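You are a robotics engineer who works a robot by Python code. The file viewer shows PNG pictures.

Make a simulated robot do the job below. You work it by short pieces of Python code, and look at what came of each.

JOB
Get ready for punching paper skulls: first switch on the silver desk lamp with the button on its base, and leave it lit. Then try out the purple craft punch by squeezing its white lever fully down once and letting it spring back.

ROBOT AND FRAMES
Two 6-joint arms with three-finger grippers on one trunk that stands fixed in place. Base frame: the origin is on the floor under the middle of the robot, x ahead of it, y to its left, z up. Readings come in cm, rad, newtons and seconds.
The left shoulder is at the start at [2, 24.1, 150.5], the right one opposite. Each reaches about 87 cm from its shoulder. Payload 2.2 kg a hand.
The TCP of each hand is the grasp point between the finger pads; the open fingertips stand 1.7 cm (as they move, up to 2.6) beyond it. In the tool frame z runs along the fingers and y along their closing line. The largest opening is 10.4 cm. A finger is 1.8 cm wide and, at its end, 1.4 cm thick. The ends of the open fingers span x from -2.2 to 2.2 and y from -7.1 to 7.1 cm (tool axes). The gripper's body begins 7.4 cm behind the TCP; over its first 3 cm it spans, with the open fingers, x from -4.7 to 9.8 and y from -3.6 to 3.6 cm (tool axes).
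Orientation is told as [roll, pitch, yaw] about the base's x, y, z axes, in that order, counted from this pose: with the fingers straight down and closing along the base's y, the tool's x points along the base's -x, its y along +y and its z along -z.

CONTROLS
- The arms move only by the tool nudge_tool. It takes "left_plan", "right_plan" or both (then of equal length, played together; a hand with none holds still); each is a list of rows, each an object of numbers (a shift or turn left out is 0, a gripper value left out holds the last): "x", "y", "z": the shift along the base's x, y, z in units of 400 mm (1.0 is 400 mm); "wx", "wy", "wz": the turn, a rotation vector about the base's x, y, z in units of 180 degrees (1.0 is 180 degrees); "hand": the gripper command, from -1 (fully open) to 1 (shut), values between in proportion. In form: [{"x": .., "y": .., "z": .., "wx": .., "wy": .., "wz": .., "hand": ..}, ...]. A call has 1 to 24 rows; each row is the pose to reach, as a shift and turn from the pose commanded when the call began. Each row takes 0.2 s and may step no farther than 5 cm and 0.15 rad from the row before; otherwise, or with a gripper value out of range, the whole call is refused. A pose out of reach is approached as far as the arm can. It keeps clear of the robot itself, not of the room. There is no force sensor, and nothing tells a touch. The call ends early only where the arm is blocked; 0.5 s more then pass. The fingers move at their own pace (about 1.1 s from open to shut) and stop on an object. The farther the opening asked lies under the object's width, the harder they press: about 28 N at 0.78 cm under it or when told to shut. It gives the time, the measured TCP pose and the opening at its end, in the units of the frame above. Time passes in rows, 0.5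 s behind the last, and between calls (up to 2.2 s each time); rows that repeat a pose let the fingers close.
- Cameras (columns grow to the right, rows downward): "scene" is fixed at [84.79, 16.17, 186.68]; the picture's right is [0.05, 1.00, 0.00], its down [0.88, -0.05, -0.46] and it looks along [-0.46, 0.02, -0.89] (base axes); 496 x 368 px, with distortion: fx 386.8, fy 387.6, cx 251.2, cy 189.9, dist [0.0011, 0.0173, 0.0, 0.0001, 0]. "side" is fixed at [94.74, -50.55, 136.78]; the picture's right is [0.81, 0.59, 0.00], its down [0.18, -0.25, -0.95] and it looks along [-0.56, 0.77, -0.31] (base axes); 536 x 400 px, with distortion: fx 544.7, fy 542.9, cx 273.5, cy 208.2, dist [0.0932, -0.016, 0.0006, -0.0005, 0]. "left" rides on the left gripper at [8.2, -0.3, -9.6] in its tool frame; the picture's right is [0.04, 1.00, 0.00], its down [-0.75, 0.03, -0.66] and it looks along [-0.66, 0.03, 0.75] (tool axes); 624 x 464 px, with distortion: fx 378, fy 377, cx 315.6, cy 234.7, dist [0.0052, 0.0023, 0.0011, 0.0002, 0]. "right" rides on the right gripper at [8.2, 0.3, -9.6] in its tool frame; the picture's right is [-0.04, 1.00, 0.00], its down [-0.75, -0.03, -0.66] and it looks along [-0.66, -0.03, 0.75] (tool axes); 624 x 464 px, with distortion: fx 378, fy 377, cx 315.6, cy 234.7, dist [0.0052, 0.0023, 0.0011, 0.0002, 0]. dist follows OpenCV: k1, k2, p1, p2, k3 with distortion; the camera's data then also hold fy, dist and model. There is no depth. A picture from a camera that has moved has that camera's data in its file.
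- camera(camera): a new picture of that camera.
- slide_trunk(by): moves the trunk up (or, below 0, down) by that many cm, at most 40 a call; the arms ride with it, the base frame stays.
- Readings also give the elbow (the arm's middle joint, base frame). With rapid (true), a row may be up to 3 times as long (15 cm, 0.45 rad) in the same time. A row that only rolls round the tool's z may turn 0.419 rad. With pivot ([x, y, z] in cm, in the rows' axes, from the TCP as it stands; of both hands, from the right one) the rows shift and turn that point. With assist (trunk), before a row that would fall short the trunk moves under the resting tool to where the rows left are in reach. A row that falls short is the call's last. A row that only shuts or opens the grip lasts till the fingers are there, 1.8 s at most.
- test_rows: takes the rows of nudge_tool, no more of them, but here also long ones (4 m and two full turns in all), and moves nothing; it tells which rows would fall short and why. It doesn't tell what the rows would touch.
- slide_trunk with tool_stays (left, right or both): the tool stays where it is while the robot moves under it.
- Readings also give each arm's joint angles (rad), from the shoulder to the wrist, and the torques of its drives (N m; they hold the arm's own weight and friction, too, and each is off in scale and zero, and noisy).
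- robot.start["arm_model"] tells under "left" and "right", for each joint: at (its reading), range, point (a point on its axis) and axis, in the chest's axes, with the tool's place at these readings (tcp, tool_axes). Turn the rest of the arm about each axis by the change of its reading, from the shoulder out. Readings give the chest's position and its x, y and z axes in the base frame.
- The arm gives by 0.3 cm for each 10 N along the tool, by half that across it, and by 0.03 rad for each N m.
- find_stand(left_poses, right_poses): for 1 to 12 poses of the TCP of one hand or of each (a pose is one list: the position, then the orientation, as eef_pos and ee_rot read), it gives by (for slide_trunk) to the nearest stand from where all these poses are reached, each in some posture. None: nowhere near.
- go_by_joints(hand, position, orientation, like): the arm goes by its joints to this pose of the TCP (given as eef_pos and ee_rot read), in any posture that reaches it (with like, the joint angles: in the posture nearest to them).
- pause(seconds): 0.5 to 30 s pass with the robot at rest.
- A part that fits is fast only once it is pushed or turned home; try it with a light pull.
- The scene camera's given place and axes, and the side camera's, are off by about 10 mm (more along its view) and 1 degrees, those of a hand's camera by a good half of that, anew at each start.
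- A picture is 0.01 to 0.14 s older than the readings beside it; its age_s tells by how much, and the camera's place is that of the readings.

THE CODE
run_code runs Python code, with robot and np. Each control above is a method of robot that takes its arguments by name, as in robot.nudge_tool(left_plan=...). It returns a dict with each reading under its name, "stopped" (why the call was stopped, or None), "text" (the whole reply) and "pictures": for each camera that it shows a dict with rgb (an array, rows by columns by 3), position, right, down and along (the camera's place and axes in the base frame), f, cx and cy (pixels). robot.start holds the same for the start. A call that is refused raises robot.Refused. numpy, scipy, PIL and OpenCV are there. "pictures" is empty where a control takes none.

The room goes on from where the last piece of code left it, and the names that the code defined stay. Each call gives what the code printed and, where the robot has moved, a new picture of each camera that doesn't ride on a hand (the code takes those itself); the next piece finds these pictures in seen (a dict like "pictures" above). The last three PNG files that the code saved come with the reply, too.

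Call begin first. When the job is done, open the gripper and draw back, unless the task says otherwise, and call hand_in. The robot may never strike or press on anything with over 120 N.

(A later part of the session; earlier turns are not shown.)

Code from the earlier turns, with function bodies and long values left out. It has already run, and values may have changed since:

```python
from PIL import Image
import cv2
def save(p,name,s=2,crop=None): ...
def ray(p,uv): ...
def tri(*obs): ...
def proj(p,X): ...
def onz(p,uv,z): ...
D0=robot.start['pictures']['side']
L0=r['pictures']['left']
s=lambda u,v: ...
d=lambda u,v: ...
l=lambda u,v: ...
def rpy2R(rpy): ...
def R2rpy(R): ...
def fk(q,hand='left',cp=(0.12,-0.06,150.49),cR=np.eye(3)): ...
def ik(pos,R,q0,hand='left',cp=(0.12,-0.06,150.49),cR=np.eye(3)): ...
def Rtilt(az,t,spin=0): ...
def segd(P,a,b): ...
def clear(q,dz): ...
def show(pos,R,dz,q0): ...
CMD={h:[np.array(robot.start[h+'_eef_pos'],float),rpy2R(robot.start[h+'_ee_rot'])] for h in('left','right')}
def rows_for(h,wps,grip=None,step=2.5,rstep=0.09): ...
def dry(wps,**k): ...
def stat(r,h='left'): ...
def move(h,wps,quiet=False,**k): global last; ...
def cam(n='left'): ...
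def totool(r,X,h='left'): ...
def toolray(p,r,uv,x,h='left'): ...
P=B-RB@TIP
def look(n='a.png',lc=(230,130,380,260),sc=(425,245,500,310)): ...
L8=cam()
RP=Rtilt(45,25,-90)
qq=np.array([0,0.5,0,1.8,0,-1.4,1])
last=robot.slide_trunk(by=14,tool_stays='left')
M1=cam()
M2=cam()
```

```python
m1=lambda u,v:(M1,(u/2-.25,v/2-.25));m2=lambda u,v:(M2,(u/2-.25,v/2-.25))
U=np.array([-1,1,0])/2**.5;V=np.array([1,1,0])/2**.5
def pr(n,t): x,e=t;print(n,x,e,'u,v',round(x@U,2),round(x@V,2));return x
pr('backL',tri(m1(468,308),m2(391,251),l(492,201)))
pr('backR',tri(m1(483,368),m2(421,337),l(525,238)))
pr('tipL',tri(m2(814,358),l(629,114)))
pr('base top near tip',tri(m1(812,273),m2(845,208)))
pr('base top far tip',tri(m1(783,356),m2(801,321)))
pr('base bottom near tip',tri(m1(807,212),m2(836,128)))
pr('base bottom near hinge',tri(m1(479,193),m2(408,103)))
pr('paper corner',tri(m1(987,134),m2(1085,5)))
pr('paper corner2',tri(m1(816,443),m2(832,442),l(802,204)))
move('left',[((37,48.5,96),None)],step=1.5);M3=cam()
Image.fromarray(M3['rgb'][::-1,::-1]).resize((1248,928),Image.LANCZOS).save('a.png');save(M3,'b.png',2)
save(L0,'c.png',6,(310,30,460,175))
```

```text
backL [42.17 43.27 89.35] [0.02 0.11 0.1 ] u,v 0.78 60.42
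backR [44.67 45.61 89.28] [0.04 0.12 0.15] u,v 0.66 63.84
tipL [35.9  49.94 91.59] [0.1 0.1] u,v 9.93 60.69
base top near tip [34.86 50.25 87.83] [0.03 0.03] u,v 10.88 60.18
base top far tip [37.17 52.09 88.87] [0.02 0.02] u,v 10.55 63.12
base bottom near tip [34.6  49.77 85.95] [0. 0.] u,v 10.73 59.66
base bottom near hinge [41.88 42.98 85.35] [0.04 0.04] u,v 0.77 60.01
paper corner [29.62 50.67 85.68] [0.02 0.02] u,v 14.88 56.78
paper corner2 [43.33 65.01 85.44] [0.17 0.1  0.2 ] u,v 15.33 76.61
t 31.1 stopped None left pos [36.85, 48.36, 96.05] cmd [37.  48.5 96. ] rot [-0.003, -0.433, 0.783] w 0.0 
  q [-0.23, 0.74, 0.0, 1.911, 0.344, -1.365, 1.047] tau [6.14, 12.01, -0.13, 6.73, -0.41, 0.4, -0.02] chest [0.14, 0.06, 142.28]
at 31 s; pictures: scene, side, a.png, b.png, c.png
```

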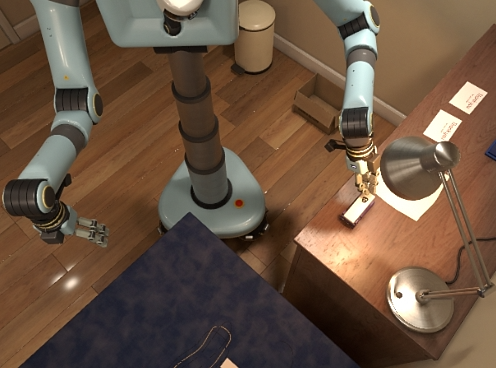

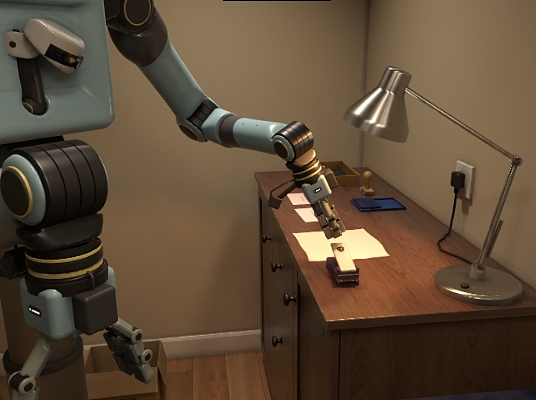

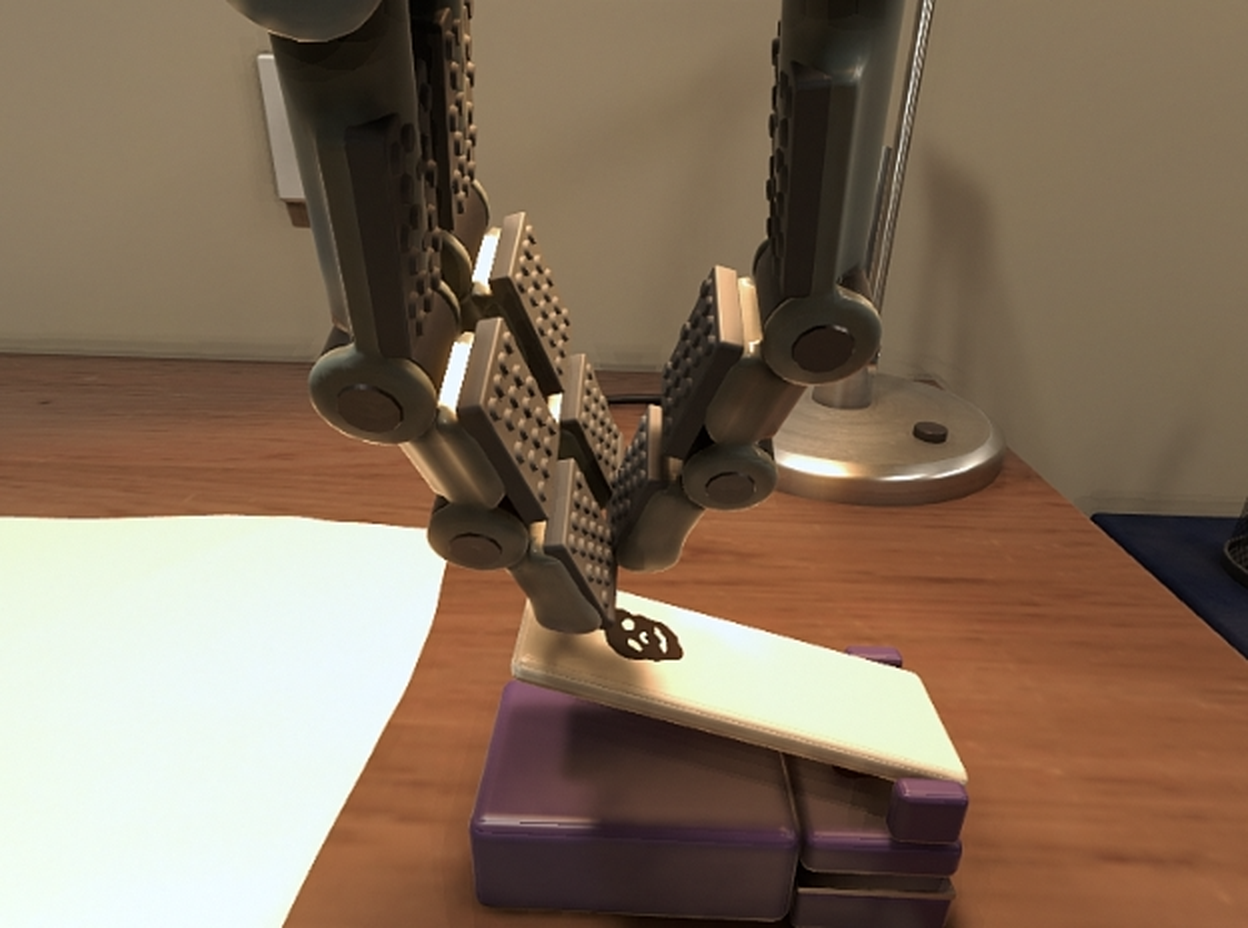

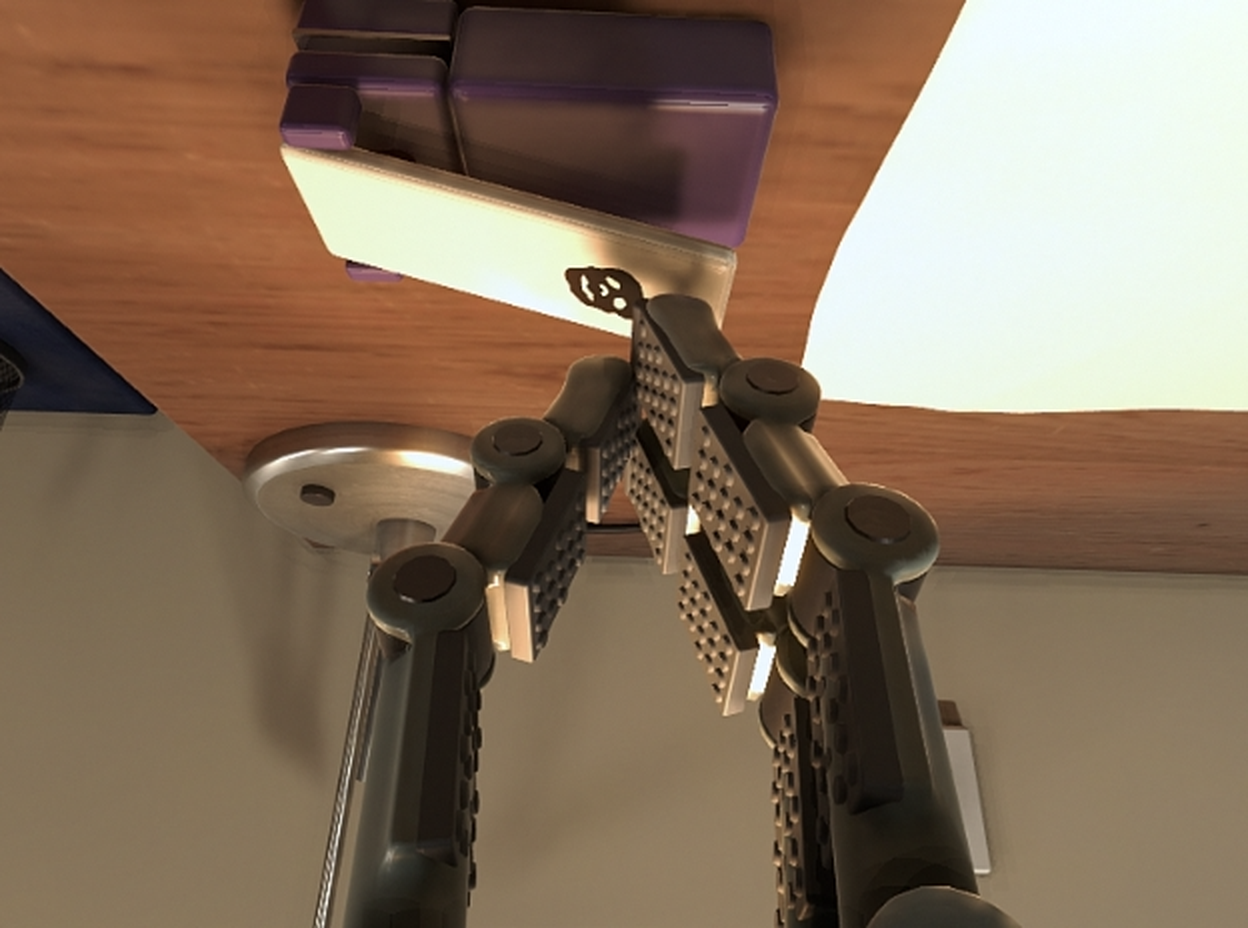

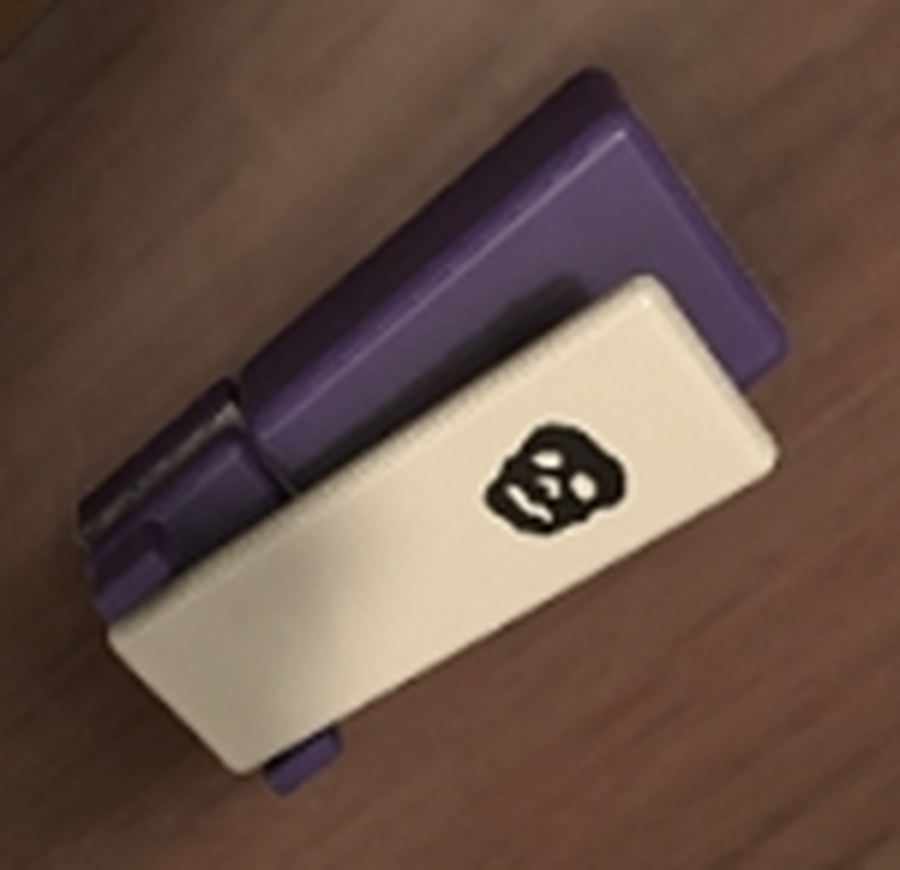

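```python
m3=lambda u,v:(M3,(u/2-.25,v/2-.25));l6=lambda u,v:(L0,(310+u/6-.42,30+v/6-.42))
pr('skull',tri(m3(603,291),l6(556,480)))
pr('tipL',tri(m3(735,256),m2(814,358),l6(650,285)))
pr('backL',tri(m3(283,149),m2(391,251),l6(112,635)))
pr('backR',tri(m3(330,252),m2(421,337),l6(238,772)))
uvz=lambda u,v,z:U*u+V*v+np.array([0,0,z])
show(uvz(7.8,63.0,94.6),RP,-8.2,last['left_joint angles'])
LOG=[]
def look2(n,tag=''):
    L=cam();D=cam('side')
    a=Image.fromarray(L['rgb'][::-1,::-1]).crop((200,230,560,464));a=a.resize((int(a.width*600/a.height),600),Image.LANCZOS)
    b=Image.fromarray(D['rgb']).crop((310,215,380,295));b=b.resize((int(b.width*600/b.height),600),Image.LANCZOS)
    im=Image.new('RGB',(a.width+b.width,600));im.paste(a,(0,0));im.paste(b,(a.width,0));im.save(n)
    p=np.array(last['left_eef_pos']);c=CMD['left'][0]
    LOG.append((c.copy(),p,np.array(last['left_joint torques']),np.array(last['left_joint angles']),L,D))
    print('cmd uvz',np.array([c@U,c@V,c[2]]),'meas',np.array([p@U,p@V,p[2]]),'dz %.2f'%(p[2]-c[2]),'rot',last['left_ee_rot'],'w',last['left_gripper_width'],'tau',last['left_joint torques'],last['stopped'])
    return L,D
move('left',[(uvz(7.8,62.2,95),None),(uvz(7.8,63.0,94.6),None)],step=0.7,quiet=True);look2('a.png')
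save(cam('side'),'b.png',5,(240,80,420,300))
```

```text
skull [38.81 49.22 91.3 ] [0.07 0.07] u,v 7.36 62.24
tipL [35.88 49.9  91.61] [0.11 0.1  0.22] u,v 9.91 60.65
backL [42.41 43.39 89.14] [0.08 0.1  0.17] u,v 0.7 60.67
backR [44.65 45.59 89.25] [0.07 0.12 0.18] u,v 0.66 63.81
[39.03 50.06 94.6 ] -8.2 q [-0.16  0.7   0.    1.78  0.33 -1.32  0.97] err 0.00 elb [  1.03  46.12 115.89] wr [ 32.69  43.73 113.83] {'upper': 31.5, 'fore': 4.6, 'wrist': 3.1, 'body': 4.1, 'cam': 17.3, 'fing': 15.1}
cmd uvz [ 7.8 63.  94.6] meas [ 7.74 62.88 94.56] dz -0.04 rot [-0.001, -0.433, 0.783] w 0.0 tau [7.75, 11.86, -0.21, 6.91, -0.58, 0.31, 0.0] None
at 33 s; pictures: scene, side, a.png, b.png
```

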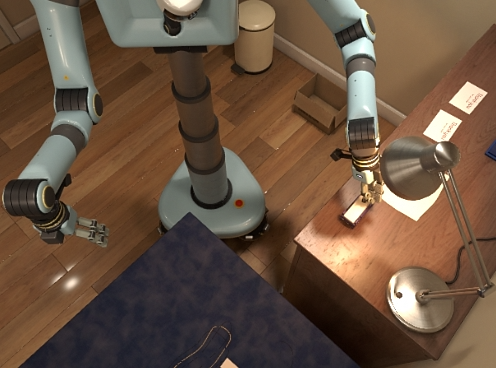

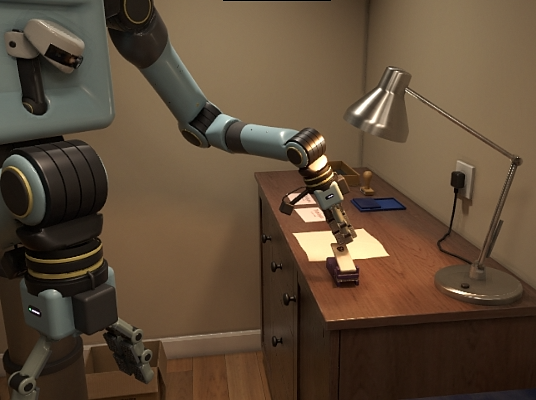

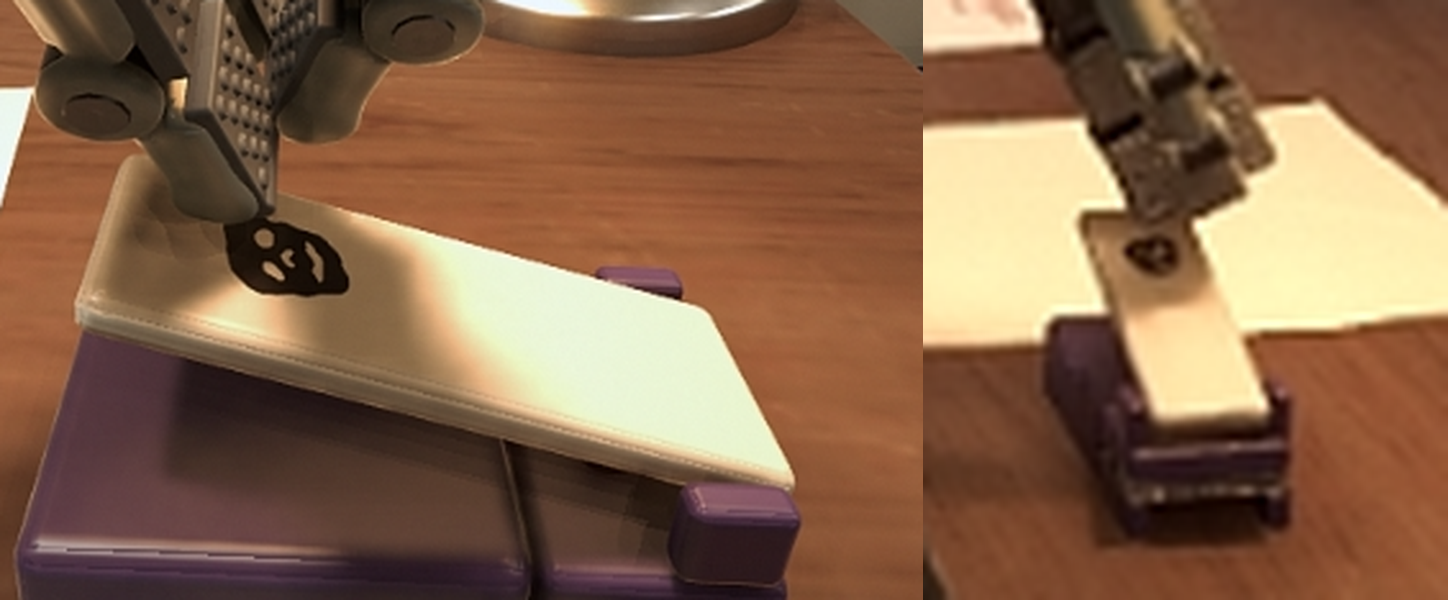

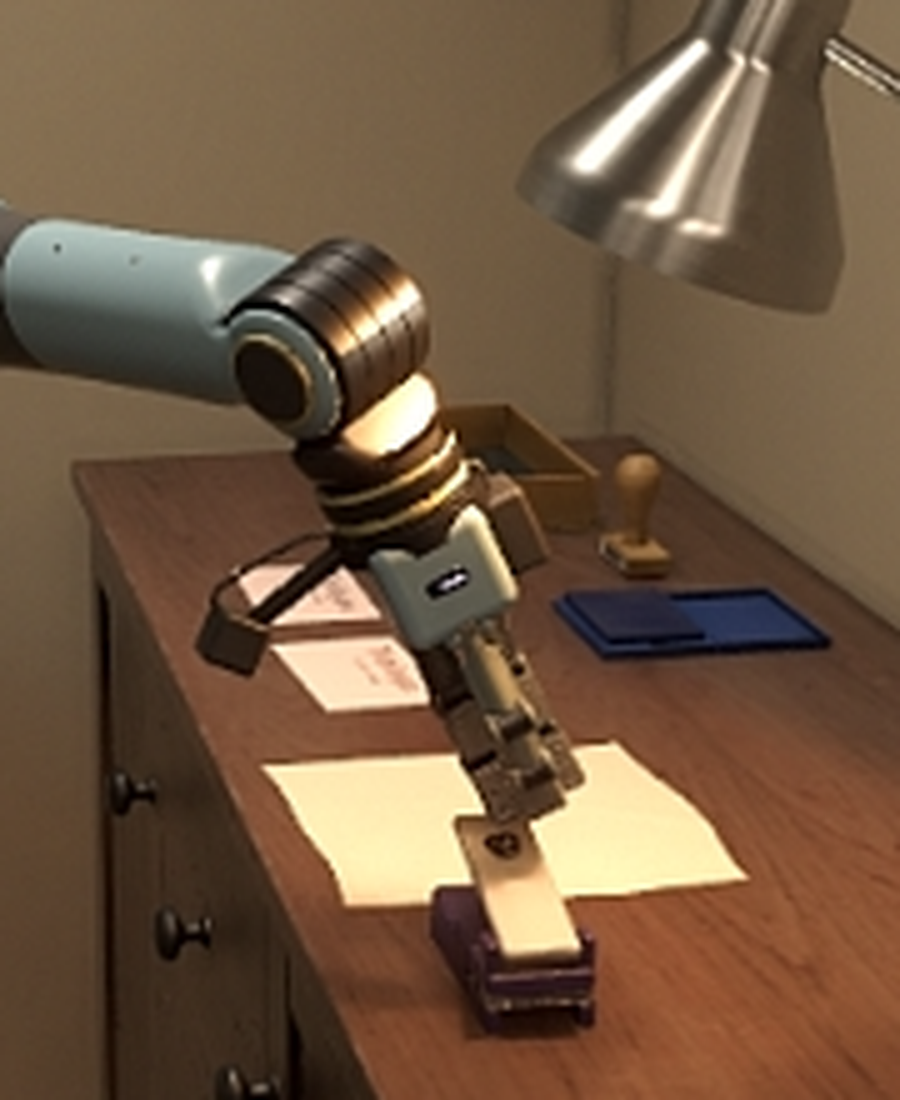

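```python
move('left',[(uvz(7.9,62.9,93.8),None)],step=0.25,quiet=True);look2('a.png')
move('left',[(uvz(8.0,62.9,93.1),None)],step=0.25,quiet=True);look2('b.png')
move('left',[(uvz(8.1,62.9,92.4),None)],step=0.25,quiet=True);look2('c.png');
```

```text
cmd uvz [ 7.9 62.9 93.8] meas [ 7.79 62.83 93.99] dz 0.19 rot [0.001, -0.436, 0.781] w 0.0 tau [5.26, 9.59, -0.17, 5.54, 0.15, 0.22, -0.04] None
cmd uvz [ 8.  62.9 93.1] meas [ 7.95 62.91 93.53] dz 0.43 rot [0.003, -0.436, 0.779] w 0.0 tau [4.59, 8.33, -0.03, 4.84, 0.58, 0.14, 0.0] None
cmd uvz [ 8.1 62.9 92.4] meas [ 7.93 62.85 93.05] dz 0.65 rot [0.003, -0.438, 0.779] w 0.0 tau [3.24, 7.54, -0.32, 3.71, 0.67, 0.12, 0.07] None
at 35 s; pictures: scene, side, a.png, b.png, c.png
```

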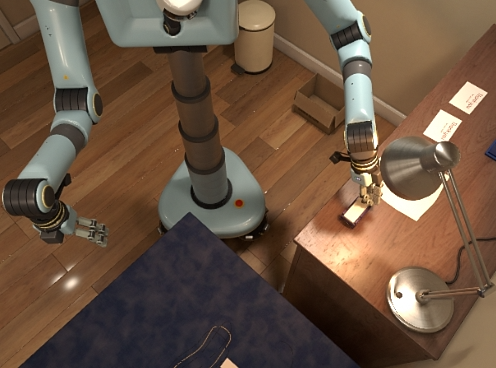

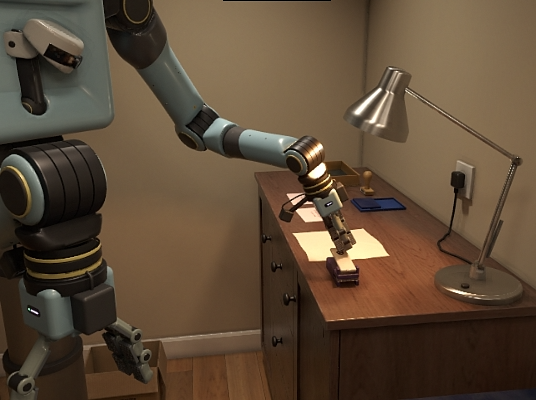

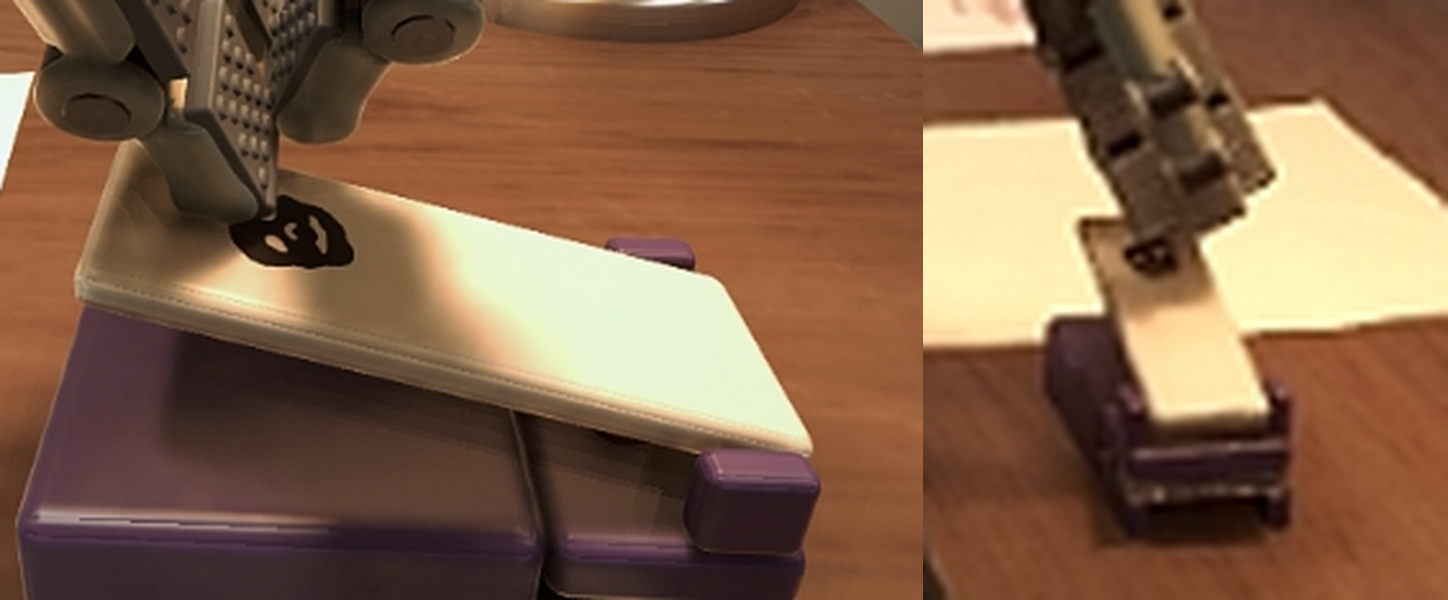

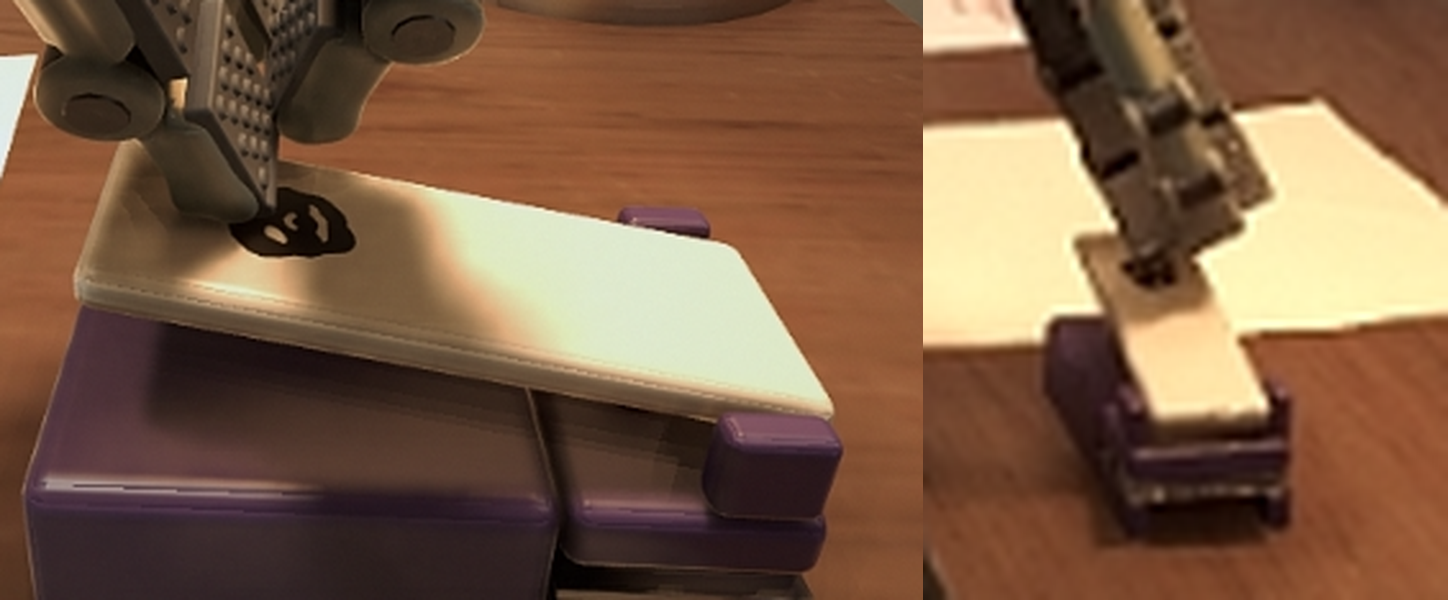

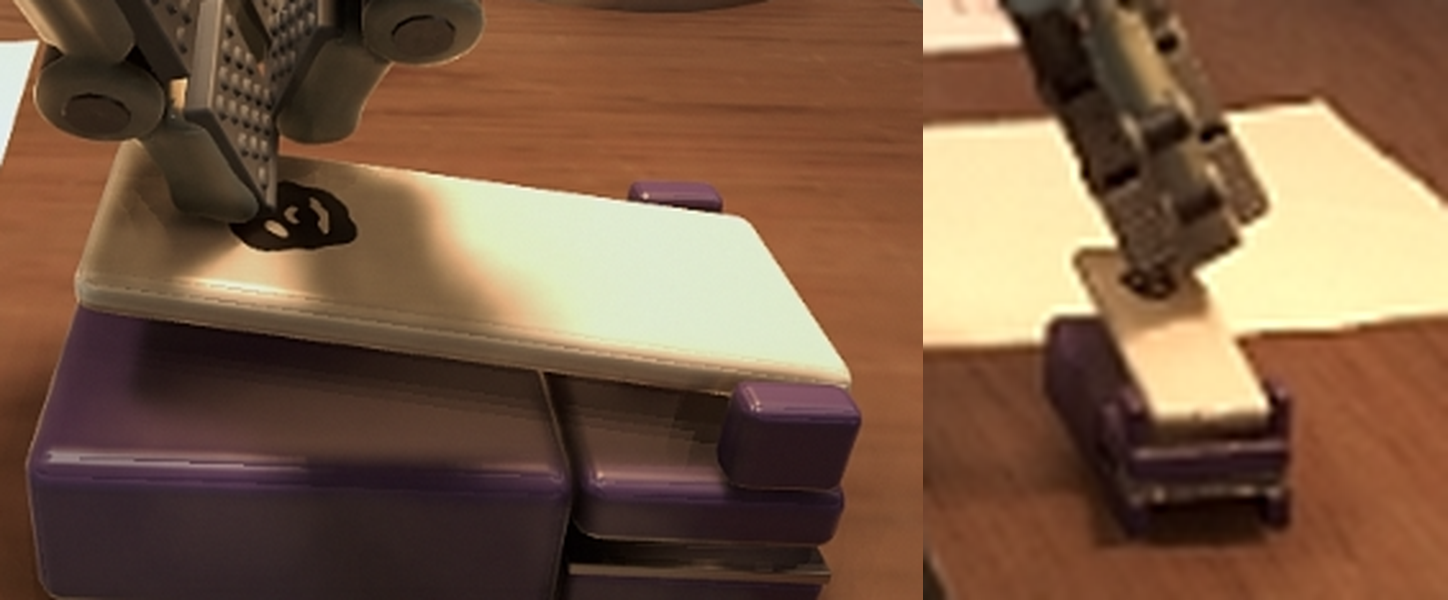

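```python
for n,z in (('a.png',91.9),('b.png',91.4),('c.png',90.9)):
    move('left',[(uvz(8.15,62.9,z),None)],step=0.2,quiet=True);look2(n)
    if last['stopped']: break
```

```text
cmd uvz [ 8.15 62.9  91.9 ] meas [ 8.05 62.9  92.66] dz 0.76 rot [0.004, -0.44, 0.777] w 0.0 tau [2.77, 7.33, 0.07, 3.49, 0.87, 0.03, 0.01] None
cmd uvz [ 8.15 62.9  91.4 ] meas [ 8.08 62.83 92.15] dz 0.75 rot [0.004, -0.441, 0.777] w 0.0 tau [2.21, 5.05, -0.22, 3.26, 1.48, -0.13, 0.1] None
cmd uvz [ 8.15 62.9  90.9 ] meas [ 8.07 62.81 91.98] dz 1.08 rot [0.009, -0.44, 0.775] w 0.0 tau [1.3, 3.28, -0.04, 2.27, 2.32, 0.26, 0.13] None
at 38 s; pictures: scene, side, a.png, b.png, c.png
```

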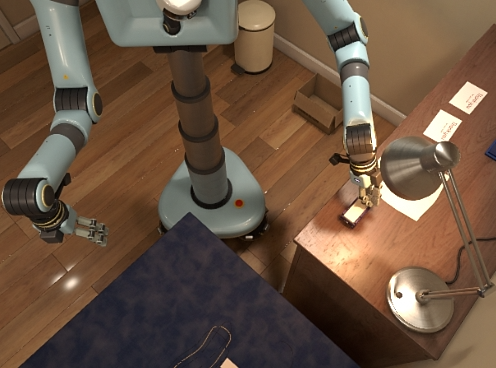

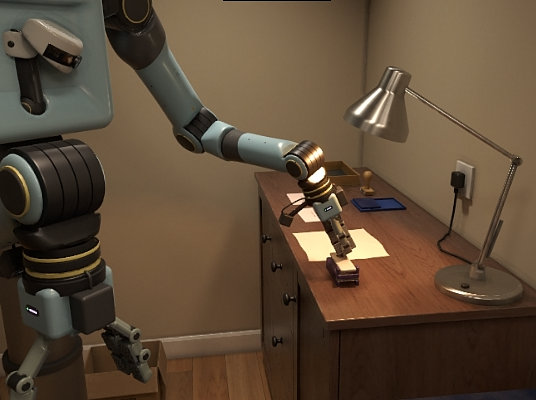

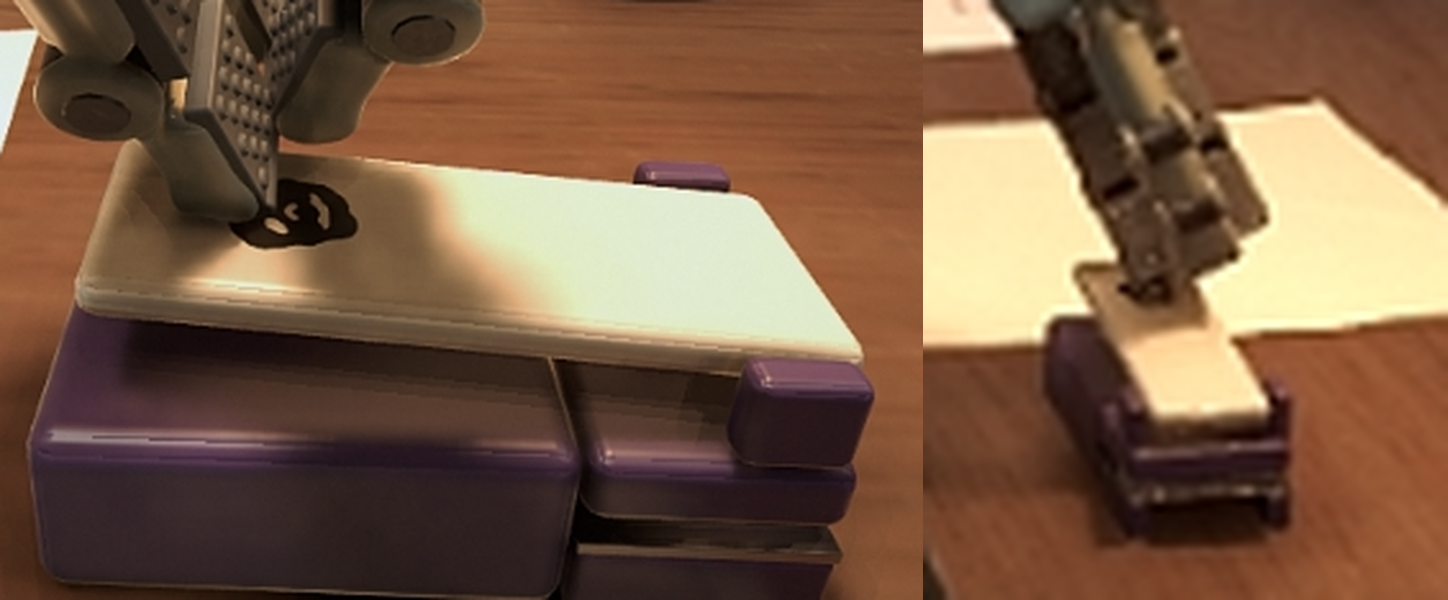

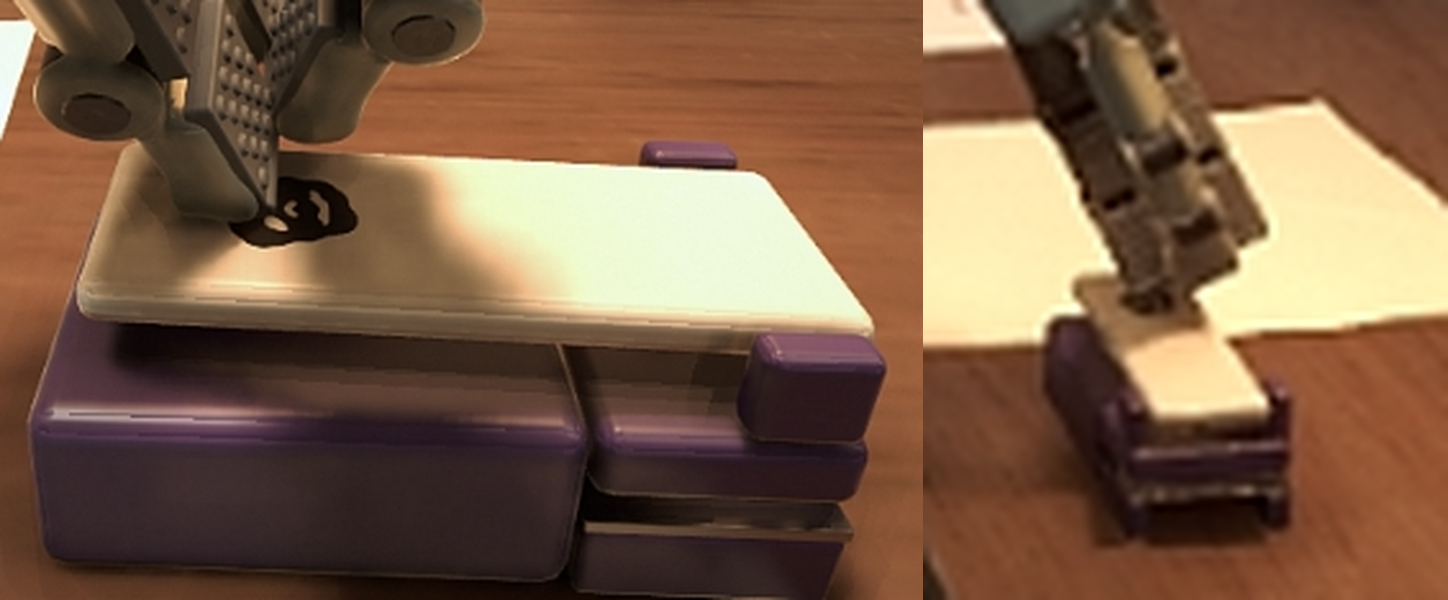

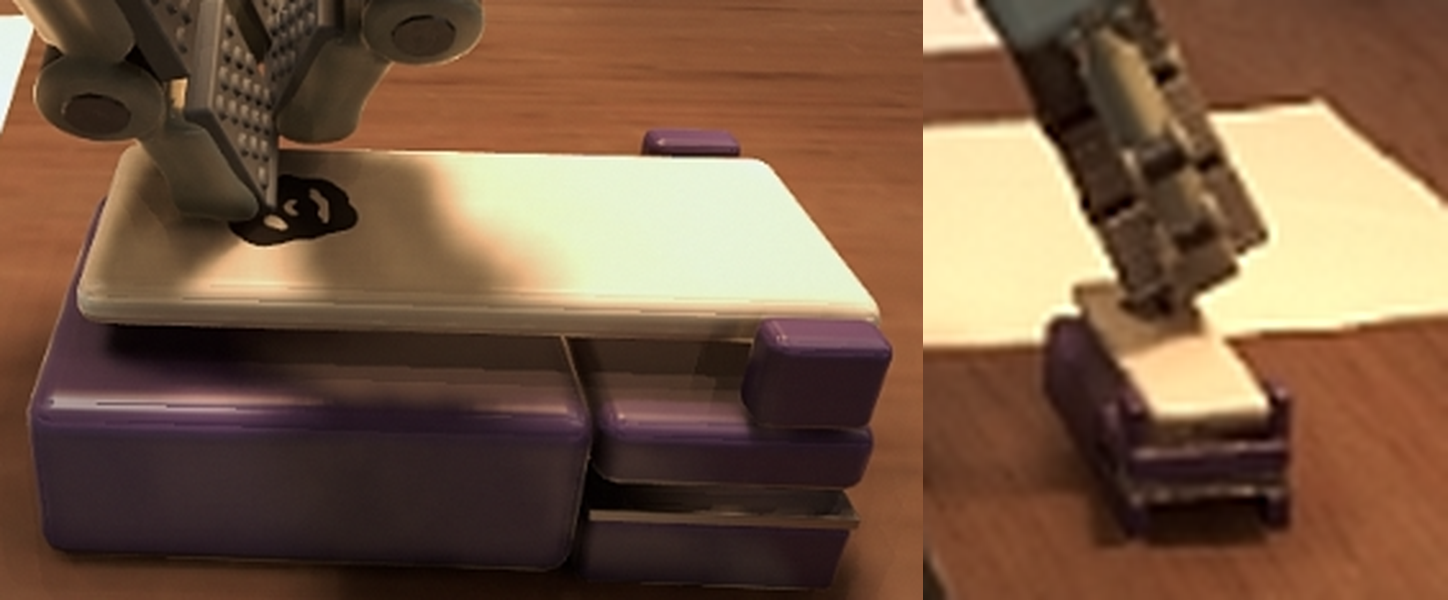

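```python
def force(i,ref=0):
    q=LOG[i][3];p,R,J=fk(q);c=p+R@np.array([1.9,.6,2.1]);Jm=[]
    for k in (0,1,3,4,5):
        q2=q.copy();q2[k]+=1e-4;p2,R2,_=fk(q2);Jm.append((p2+R2@np.array([1.9,.6,2.1])-c)/1e-4/100)
    dt=(LOG[i][2]-LOG[ref][2])[[0,1,3,4,5]]
    return np.linalg.lstsq(np.array(Jm),dt,rcond=None)[0]
move('left',[(uvz(8.15,62.9,90.5),None)],step=0.15,quiet=True);look2('a.png')
for i in range(len(LOG)): print(round(LOG[i][0][2],2),LOG[i][1][2],force(i))
```

```text
cmd uvz [ 8.15 62.9  90.5 ] meas [ 8.06 62.81 91.98] dz 1.48 rot [0.01, -0.444, 0.776] w 0.0 tau [-1.1, -0.29, 0.01, -0.27, 2.87, 0.33, 0.11] None
94.6 94.56 [0. 0. 0.]
93.8 93.99 [-0.22 -1.55 -6.31]
93.1 93.53 [ 0.72 -2.32 -9.86]
92.4 93.05 [  0.97  -1.9  -13.75]
91.9 92.66 [  0.41  -2.12 -14.2 ]
91.4 92.15 [  1.35  -4.84 -17.69]
90.9 91.98 [  3.69  -5.77 -23.53]
90.5 91.98 [  7.27  -6.59 -35.69]
at 39 s; pictures: scene, side, a.png
```

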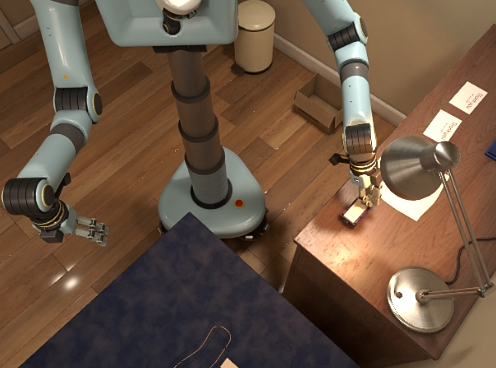

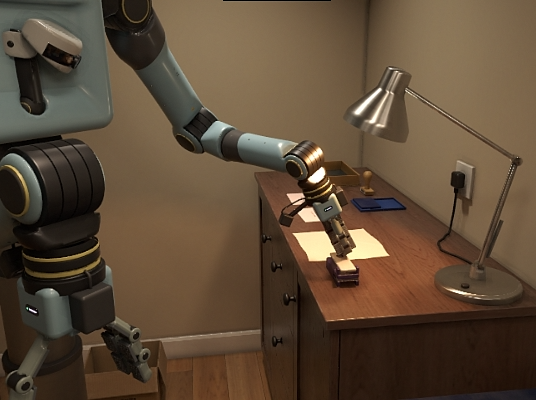

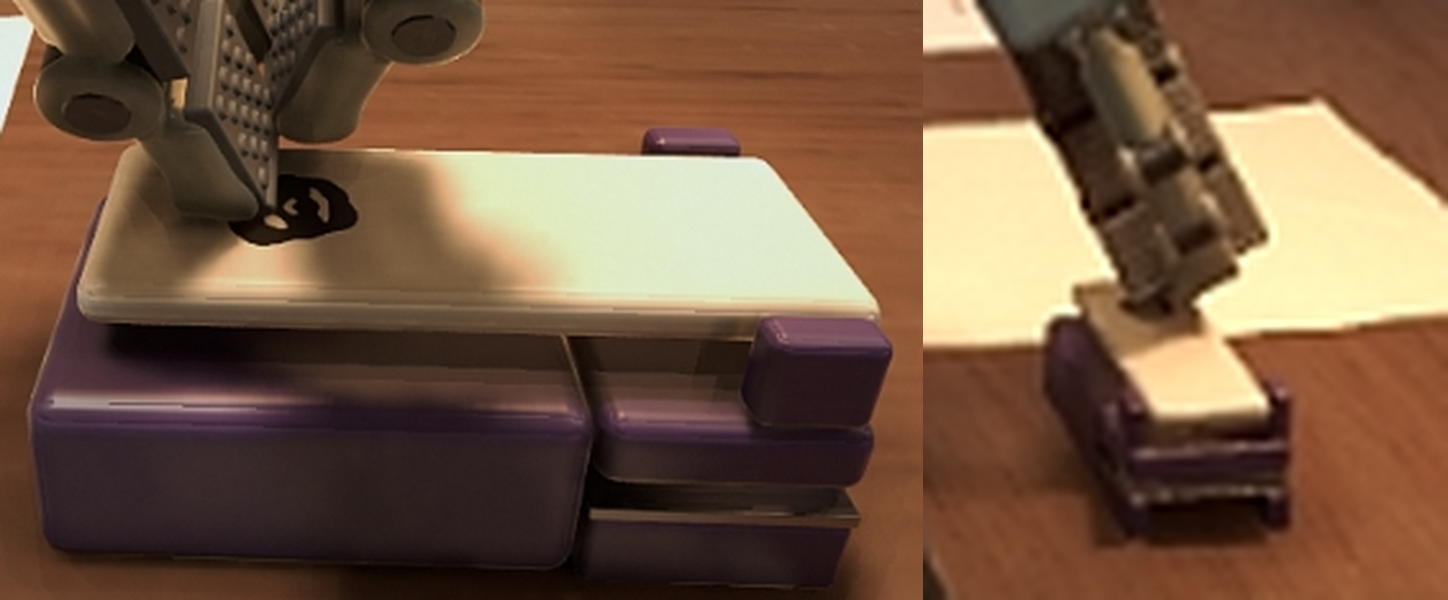

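```python
move('left',[(uvz(8.15,62.9,90.2),None)],step=0.15,quiet=True);look2('a.png')
print(force(len(LOG)-1))
def g(i): return cv2.cvtColor(LOG[i][4]['rgb'][::-1,::-1].copy(),cv2.COLOR_RGB2GRAY).astype(np.float32)
def shift(i,j,box):
    x0,y0,x1,y1=box;w=np.eye(2,3,dtype=np.float32)
    _,w=cv2.findTransformECC(g(i)[y0:y1,x0:x1].copy(),g(j)[y0:y1,x0:x1].copy(),w,cv2.MOTION_TRANSLATION);return w[:,2]
for i in (5,6,7): print(i,'lever tip',shift(i,i+1,(225,335,260,362)),'base',shift(i,i+1,(205,375,260,410)))
```

```text
cmd uvz [ 8.15 62.9  90.2 ] meas [ 8.05 62.81 91.97] dz 1.77 rot [0.011, -0.445, 0.773] w 0.0 tau [-3.02, -2.37, 0.05, -1.91, 3.47, 0.17, 0.1] None
[  8.1   -7.29 -42.45]
5 lever tip [0.8  0.91] base [ 0.01 -4.39]
6 lever tip [-0.05 -0.16] base [ 0.12 -0.14]
7 lever tip [ 0.02 -0.11] base [0.21 0.33]
at 39 s; pictures: scene, side, a.png
```

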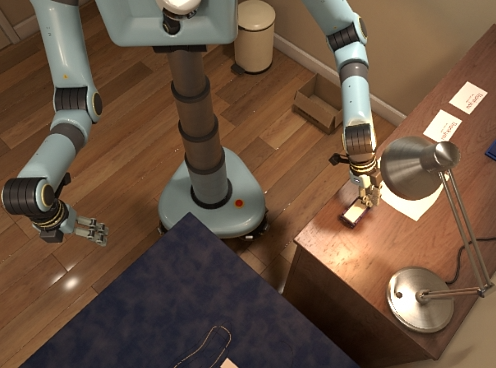

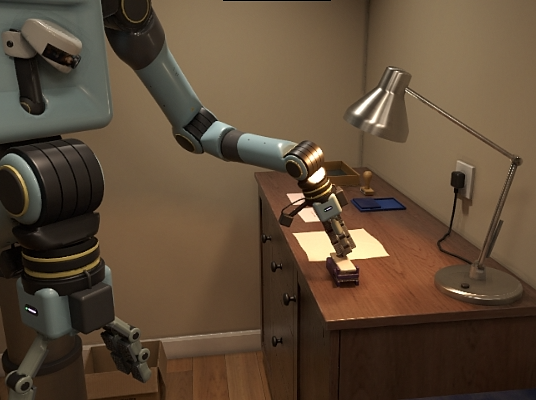

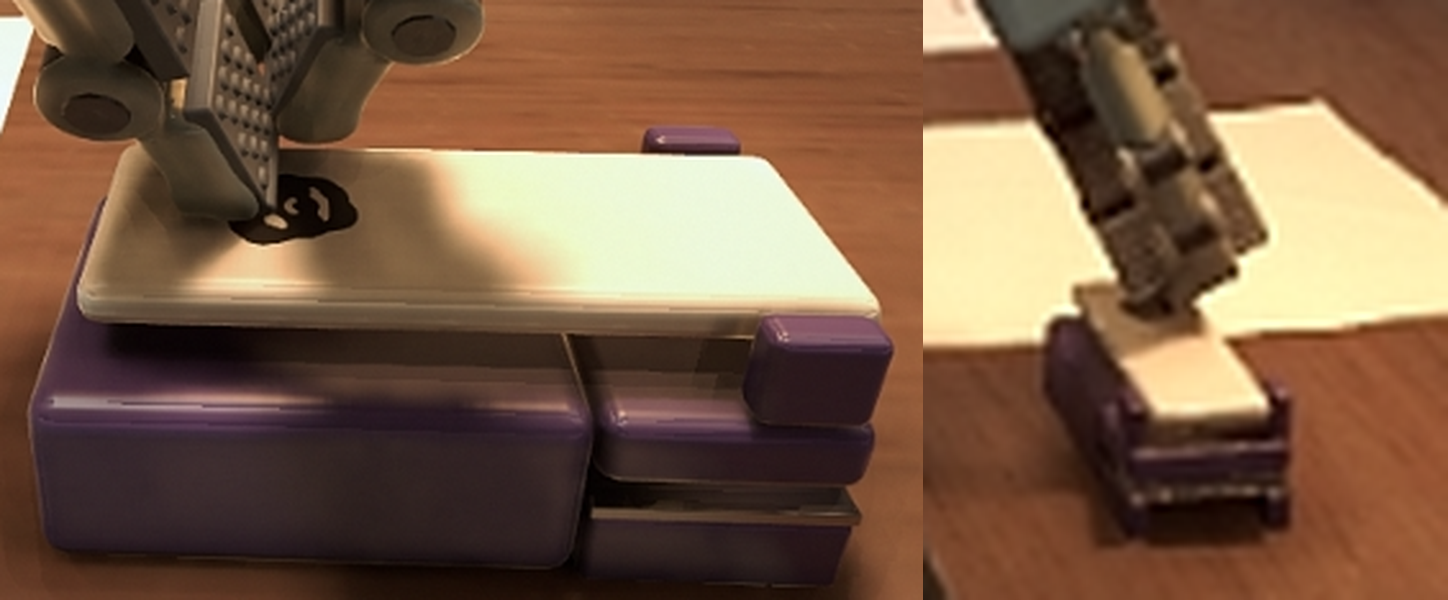

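```python
move('left',[(uvz(8.15,62.9,91.4),None),(uvz(7.8,63.0,94.6),None)],step=0.6,quiet=True);look2('a.png')
print('vs before the stroke: lever tip',shift(0,len(LOG)-1,(225,335,260,365)),'base',shift(0,len(LOG)-1,(203,425,260,460)))
move('left',[((37,48.5,96),None),((34,42,97),None)],step=1.2);M5=cam();save(M5,'b.png',2)
```

```text
cmd uvz [ 7.8 63.  94.6] meas [ 7.68 62.79 94.62] dz 0.02 rot [0.001, -0.434, 0.784] w 0.0 tau [7.49, 11.84, -0.18, 6.48, -0.53, 0.42, -0.05] None
vs before the stroke: lever tip [-0.58  0.14] base [-0.86  0.24]
t 44.1 stopped None left pos [34.03, 41.79, 97.06] cmd [34. 42. 97.] rot [0.001, -0.434, 0.784] w 0.0 
  q [-0.286, 0.574, 0.0, 2.101, 0.176, -1.515, 1.045] tau [5.35, 8.59, -0.02, 7.1, -0.49, 0.39, -0.01] chest [0.09, 0.09, 142.26]
at 44 s; pictures: scene, side, a.png, b.png
```

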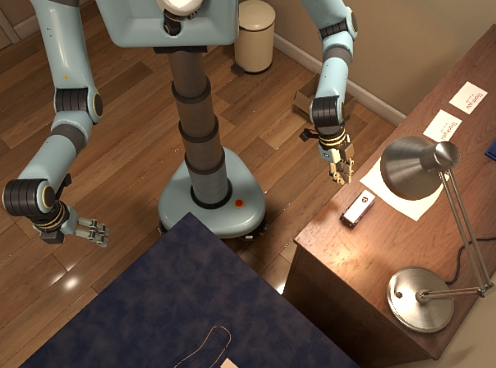

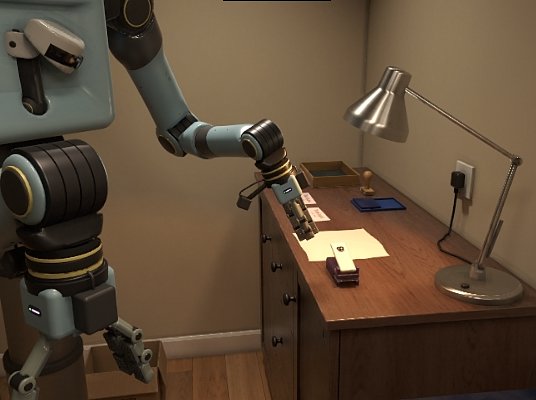

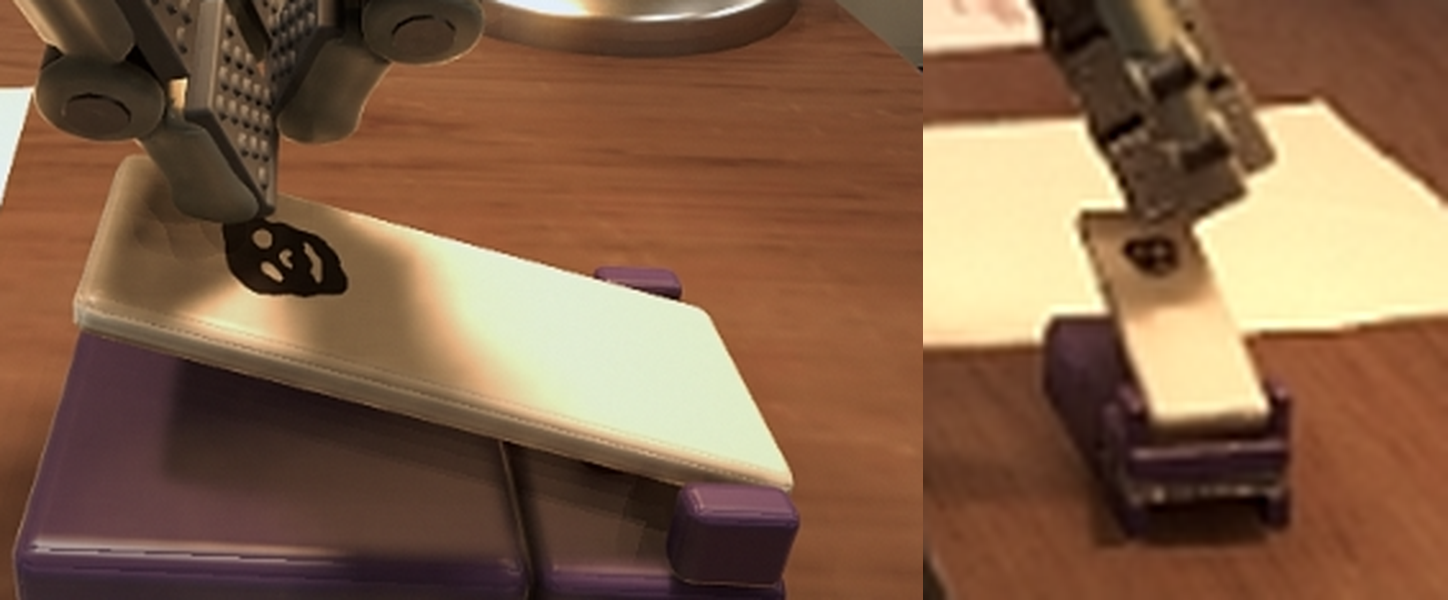

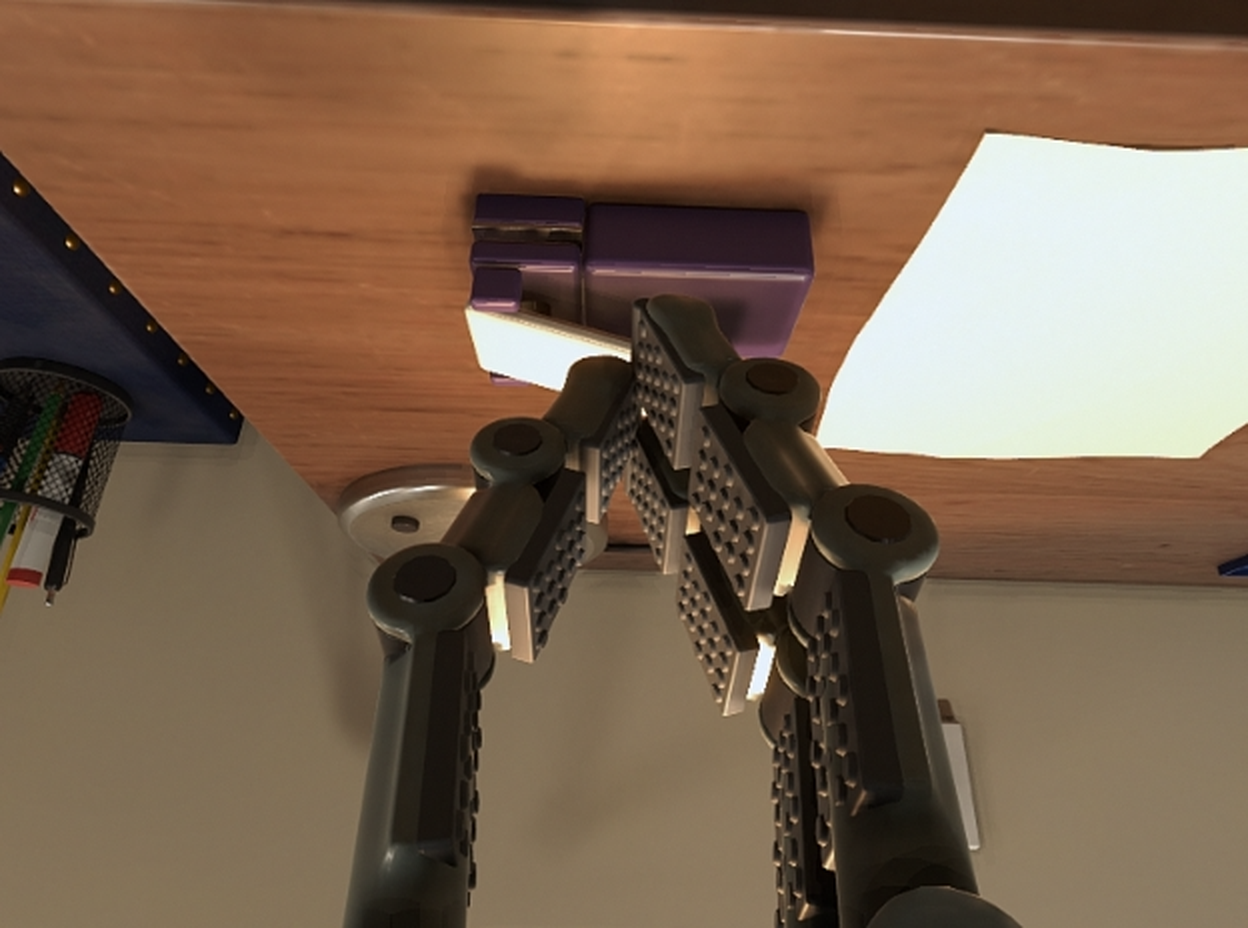

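```python
wps=[((34,29,101),None)]
rows,_=rows_for('left',wps);t=robot.test_rows(left_plan=rows)['text'];print(t)
if 'short' not in t: move('left',wps)
move('left',[(CMD['left'][0],None)],grip=-1)
robot.pause(seconds=3)
D9=cam('side')
im=np.hstack([D0['rgb'][40:340,250:536],D9['rgb'][40:340,250:536]]);Image.fromarray(im).resize((im.shape[1]*2,im.shape[0]*2),Image.LANCZOS).save('a.png')
save(cam(),'b.png',1.5)
```

```text
every row is in reach
t 46.0 stopped None left pos [34.05, 28.8, 101.05] cmd [ 34.  29. 101.] rot [0.001, -0.434, 0.784] w 0.0 
  q [-0.197, -0.099, 0.0, 2.262, -0.393, -1.714, 0.621] tau [5.74, 0.12, -0.25, 8.06, -0.29, 0.57, -0.01] chest [0.08, 0.02, 142.26]
t 47.4 stopped None left pos [33.97, 28.74, 100.97] cmd [ 34.  29. 101.] rot [0.0, -0.434, 0.782] w 10.34 
  q [-0.197, -0.099, 0.0, 2.258, -0.393, -1.71, 0.623] tau [5.72, -0.77, -0.3, 8.32, -0.35, 0.54, -0.03] chest [0.09, 0.06, 142.26]
at 50 s; pictures: scene, side, a.png, b.png
```

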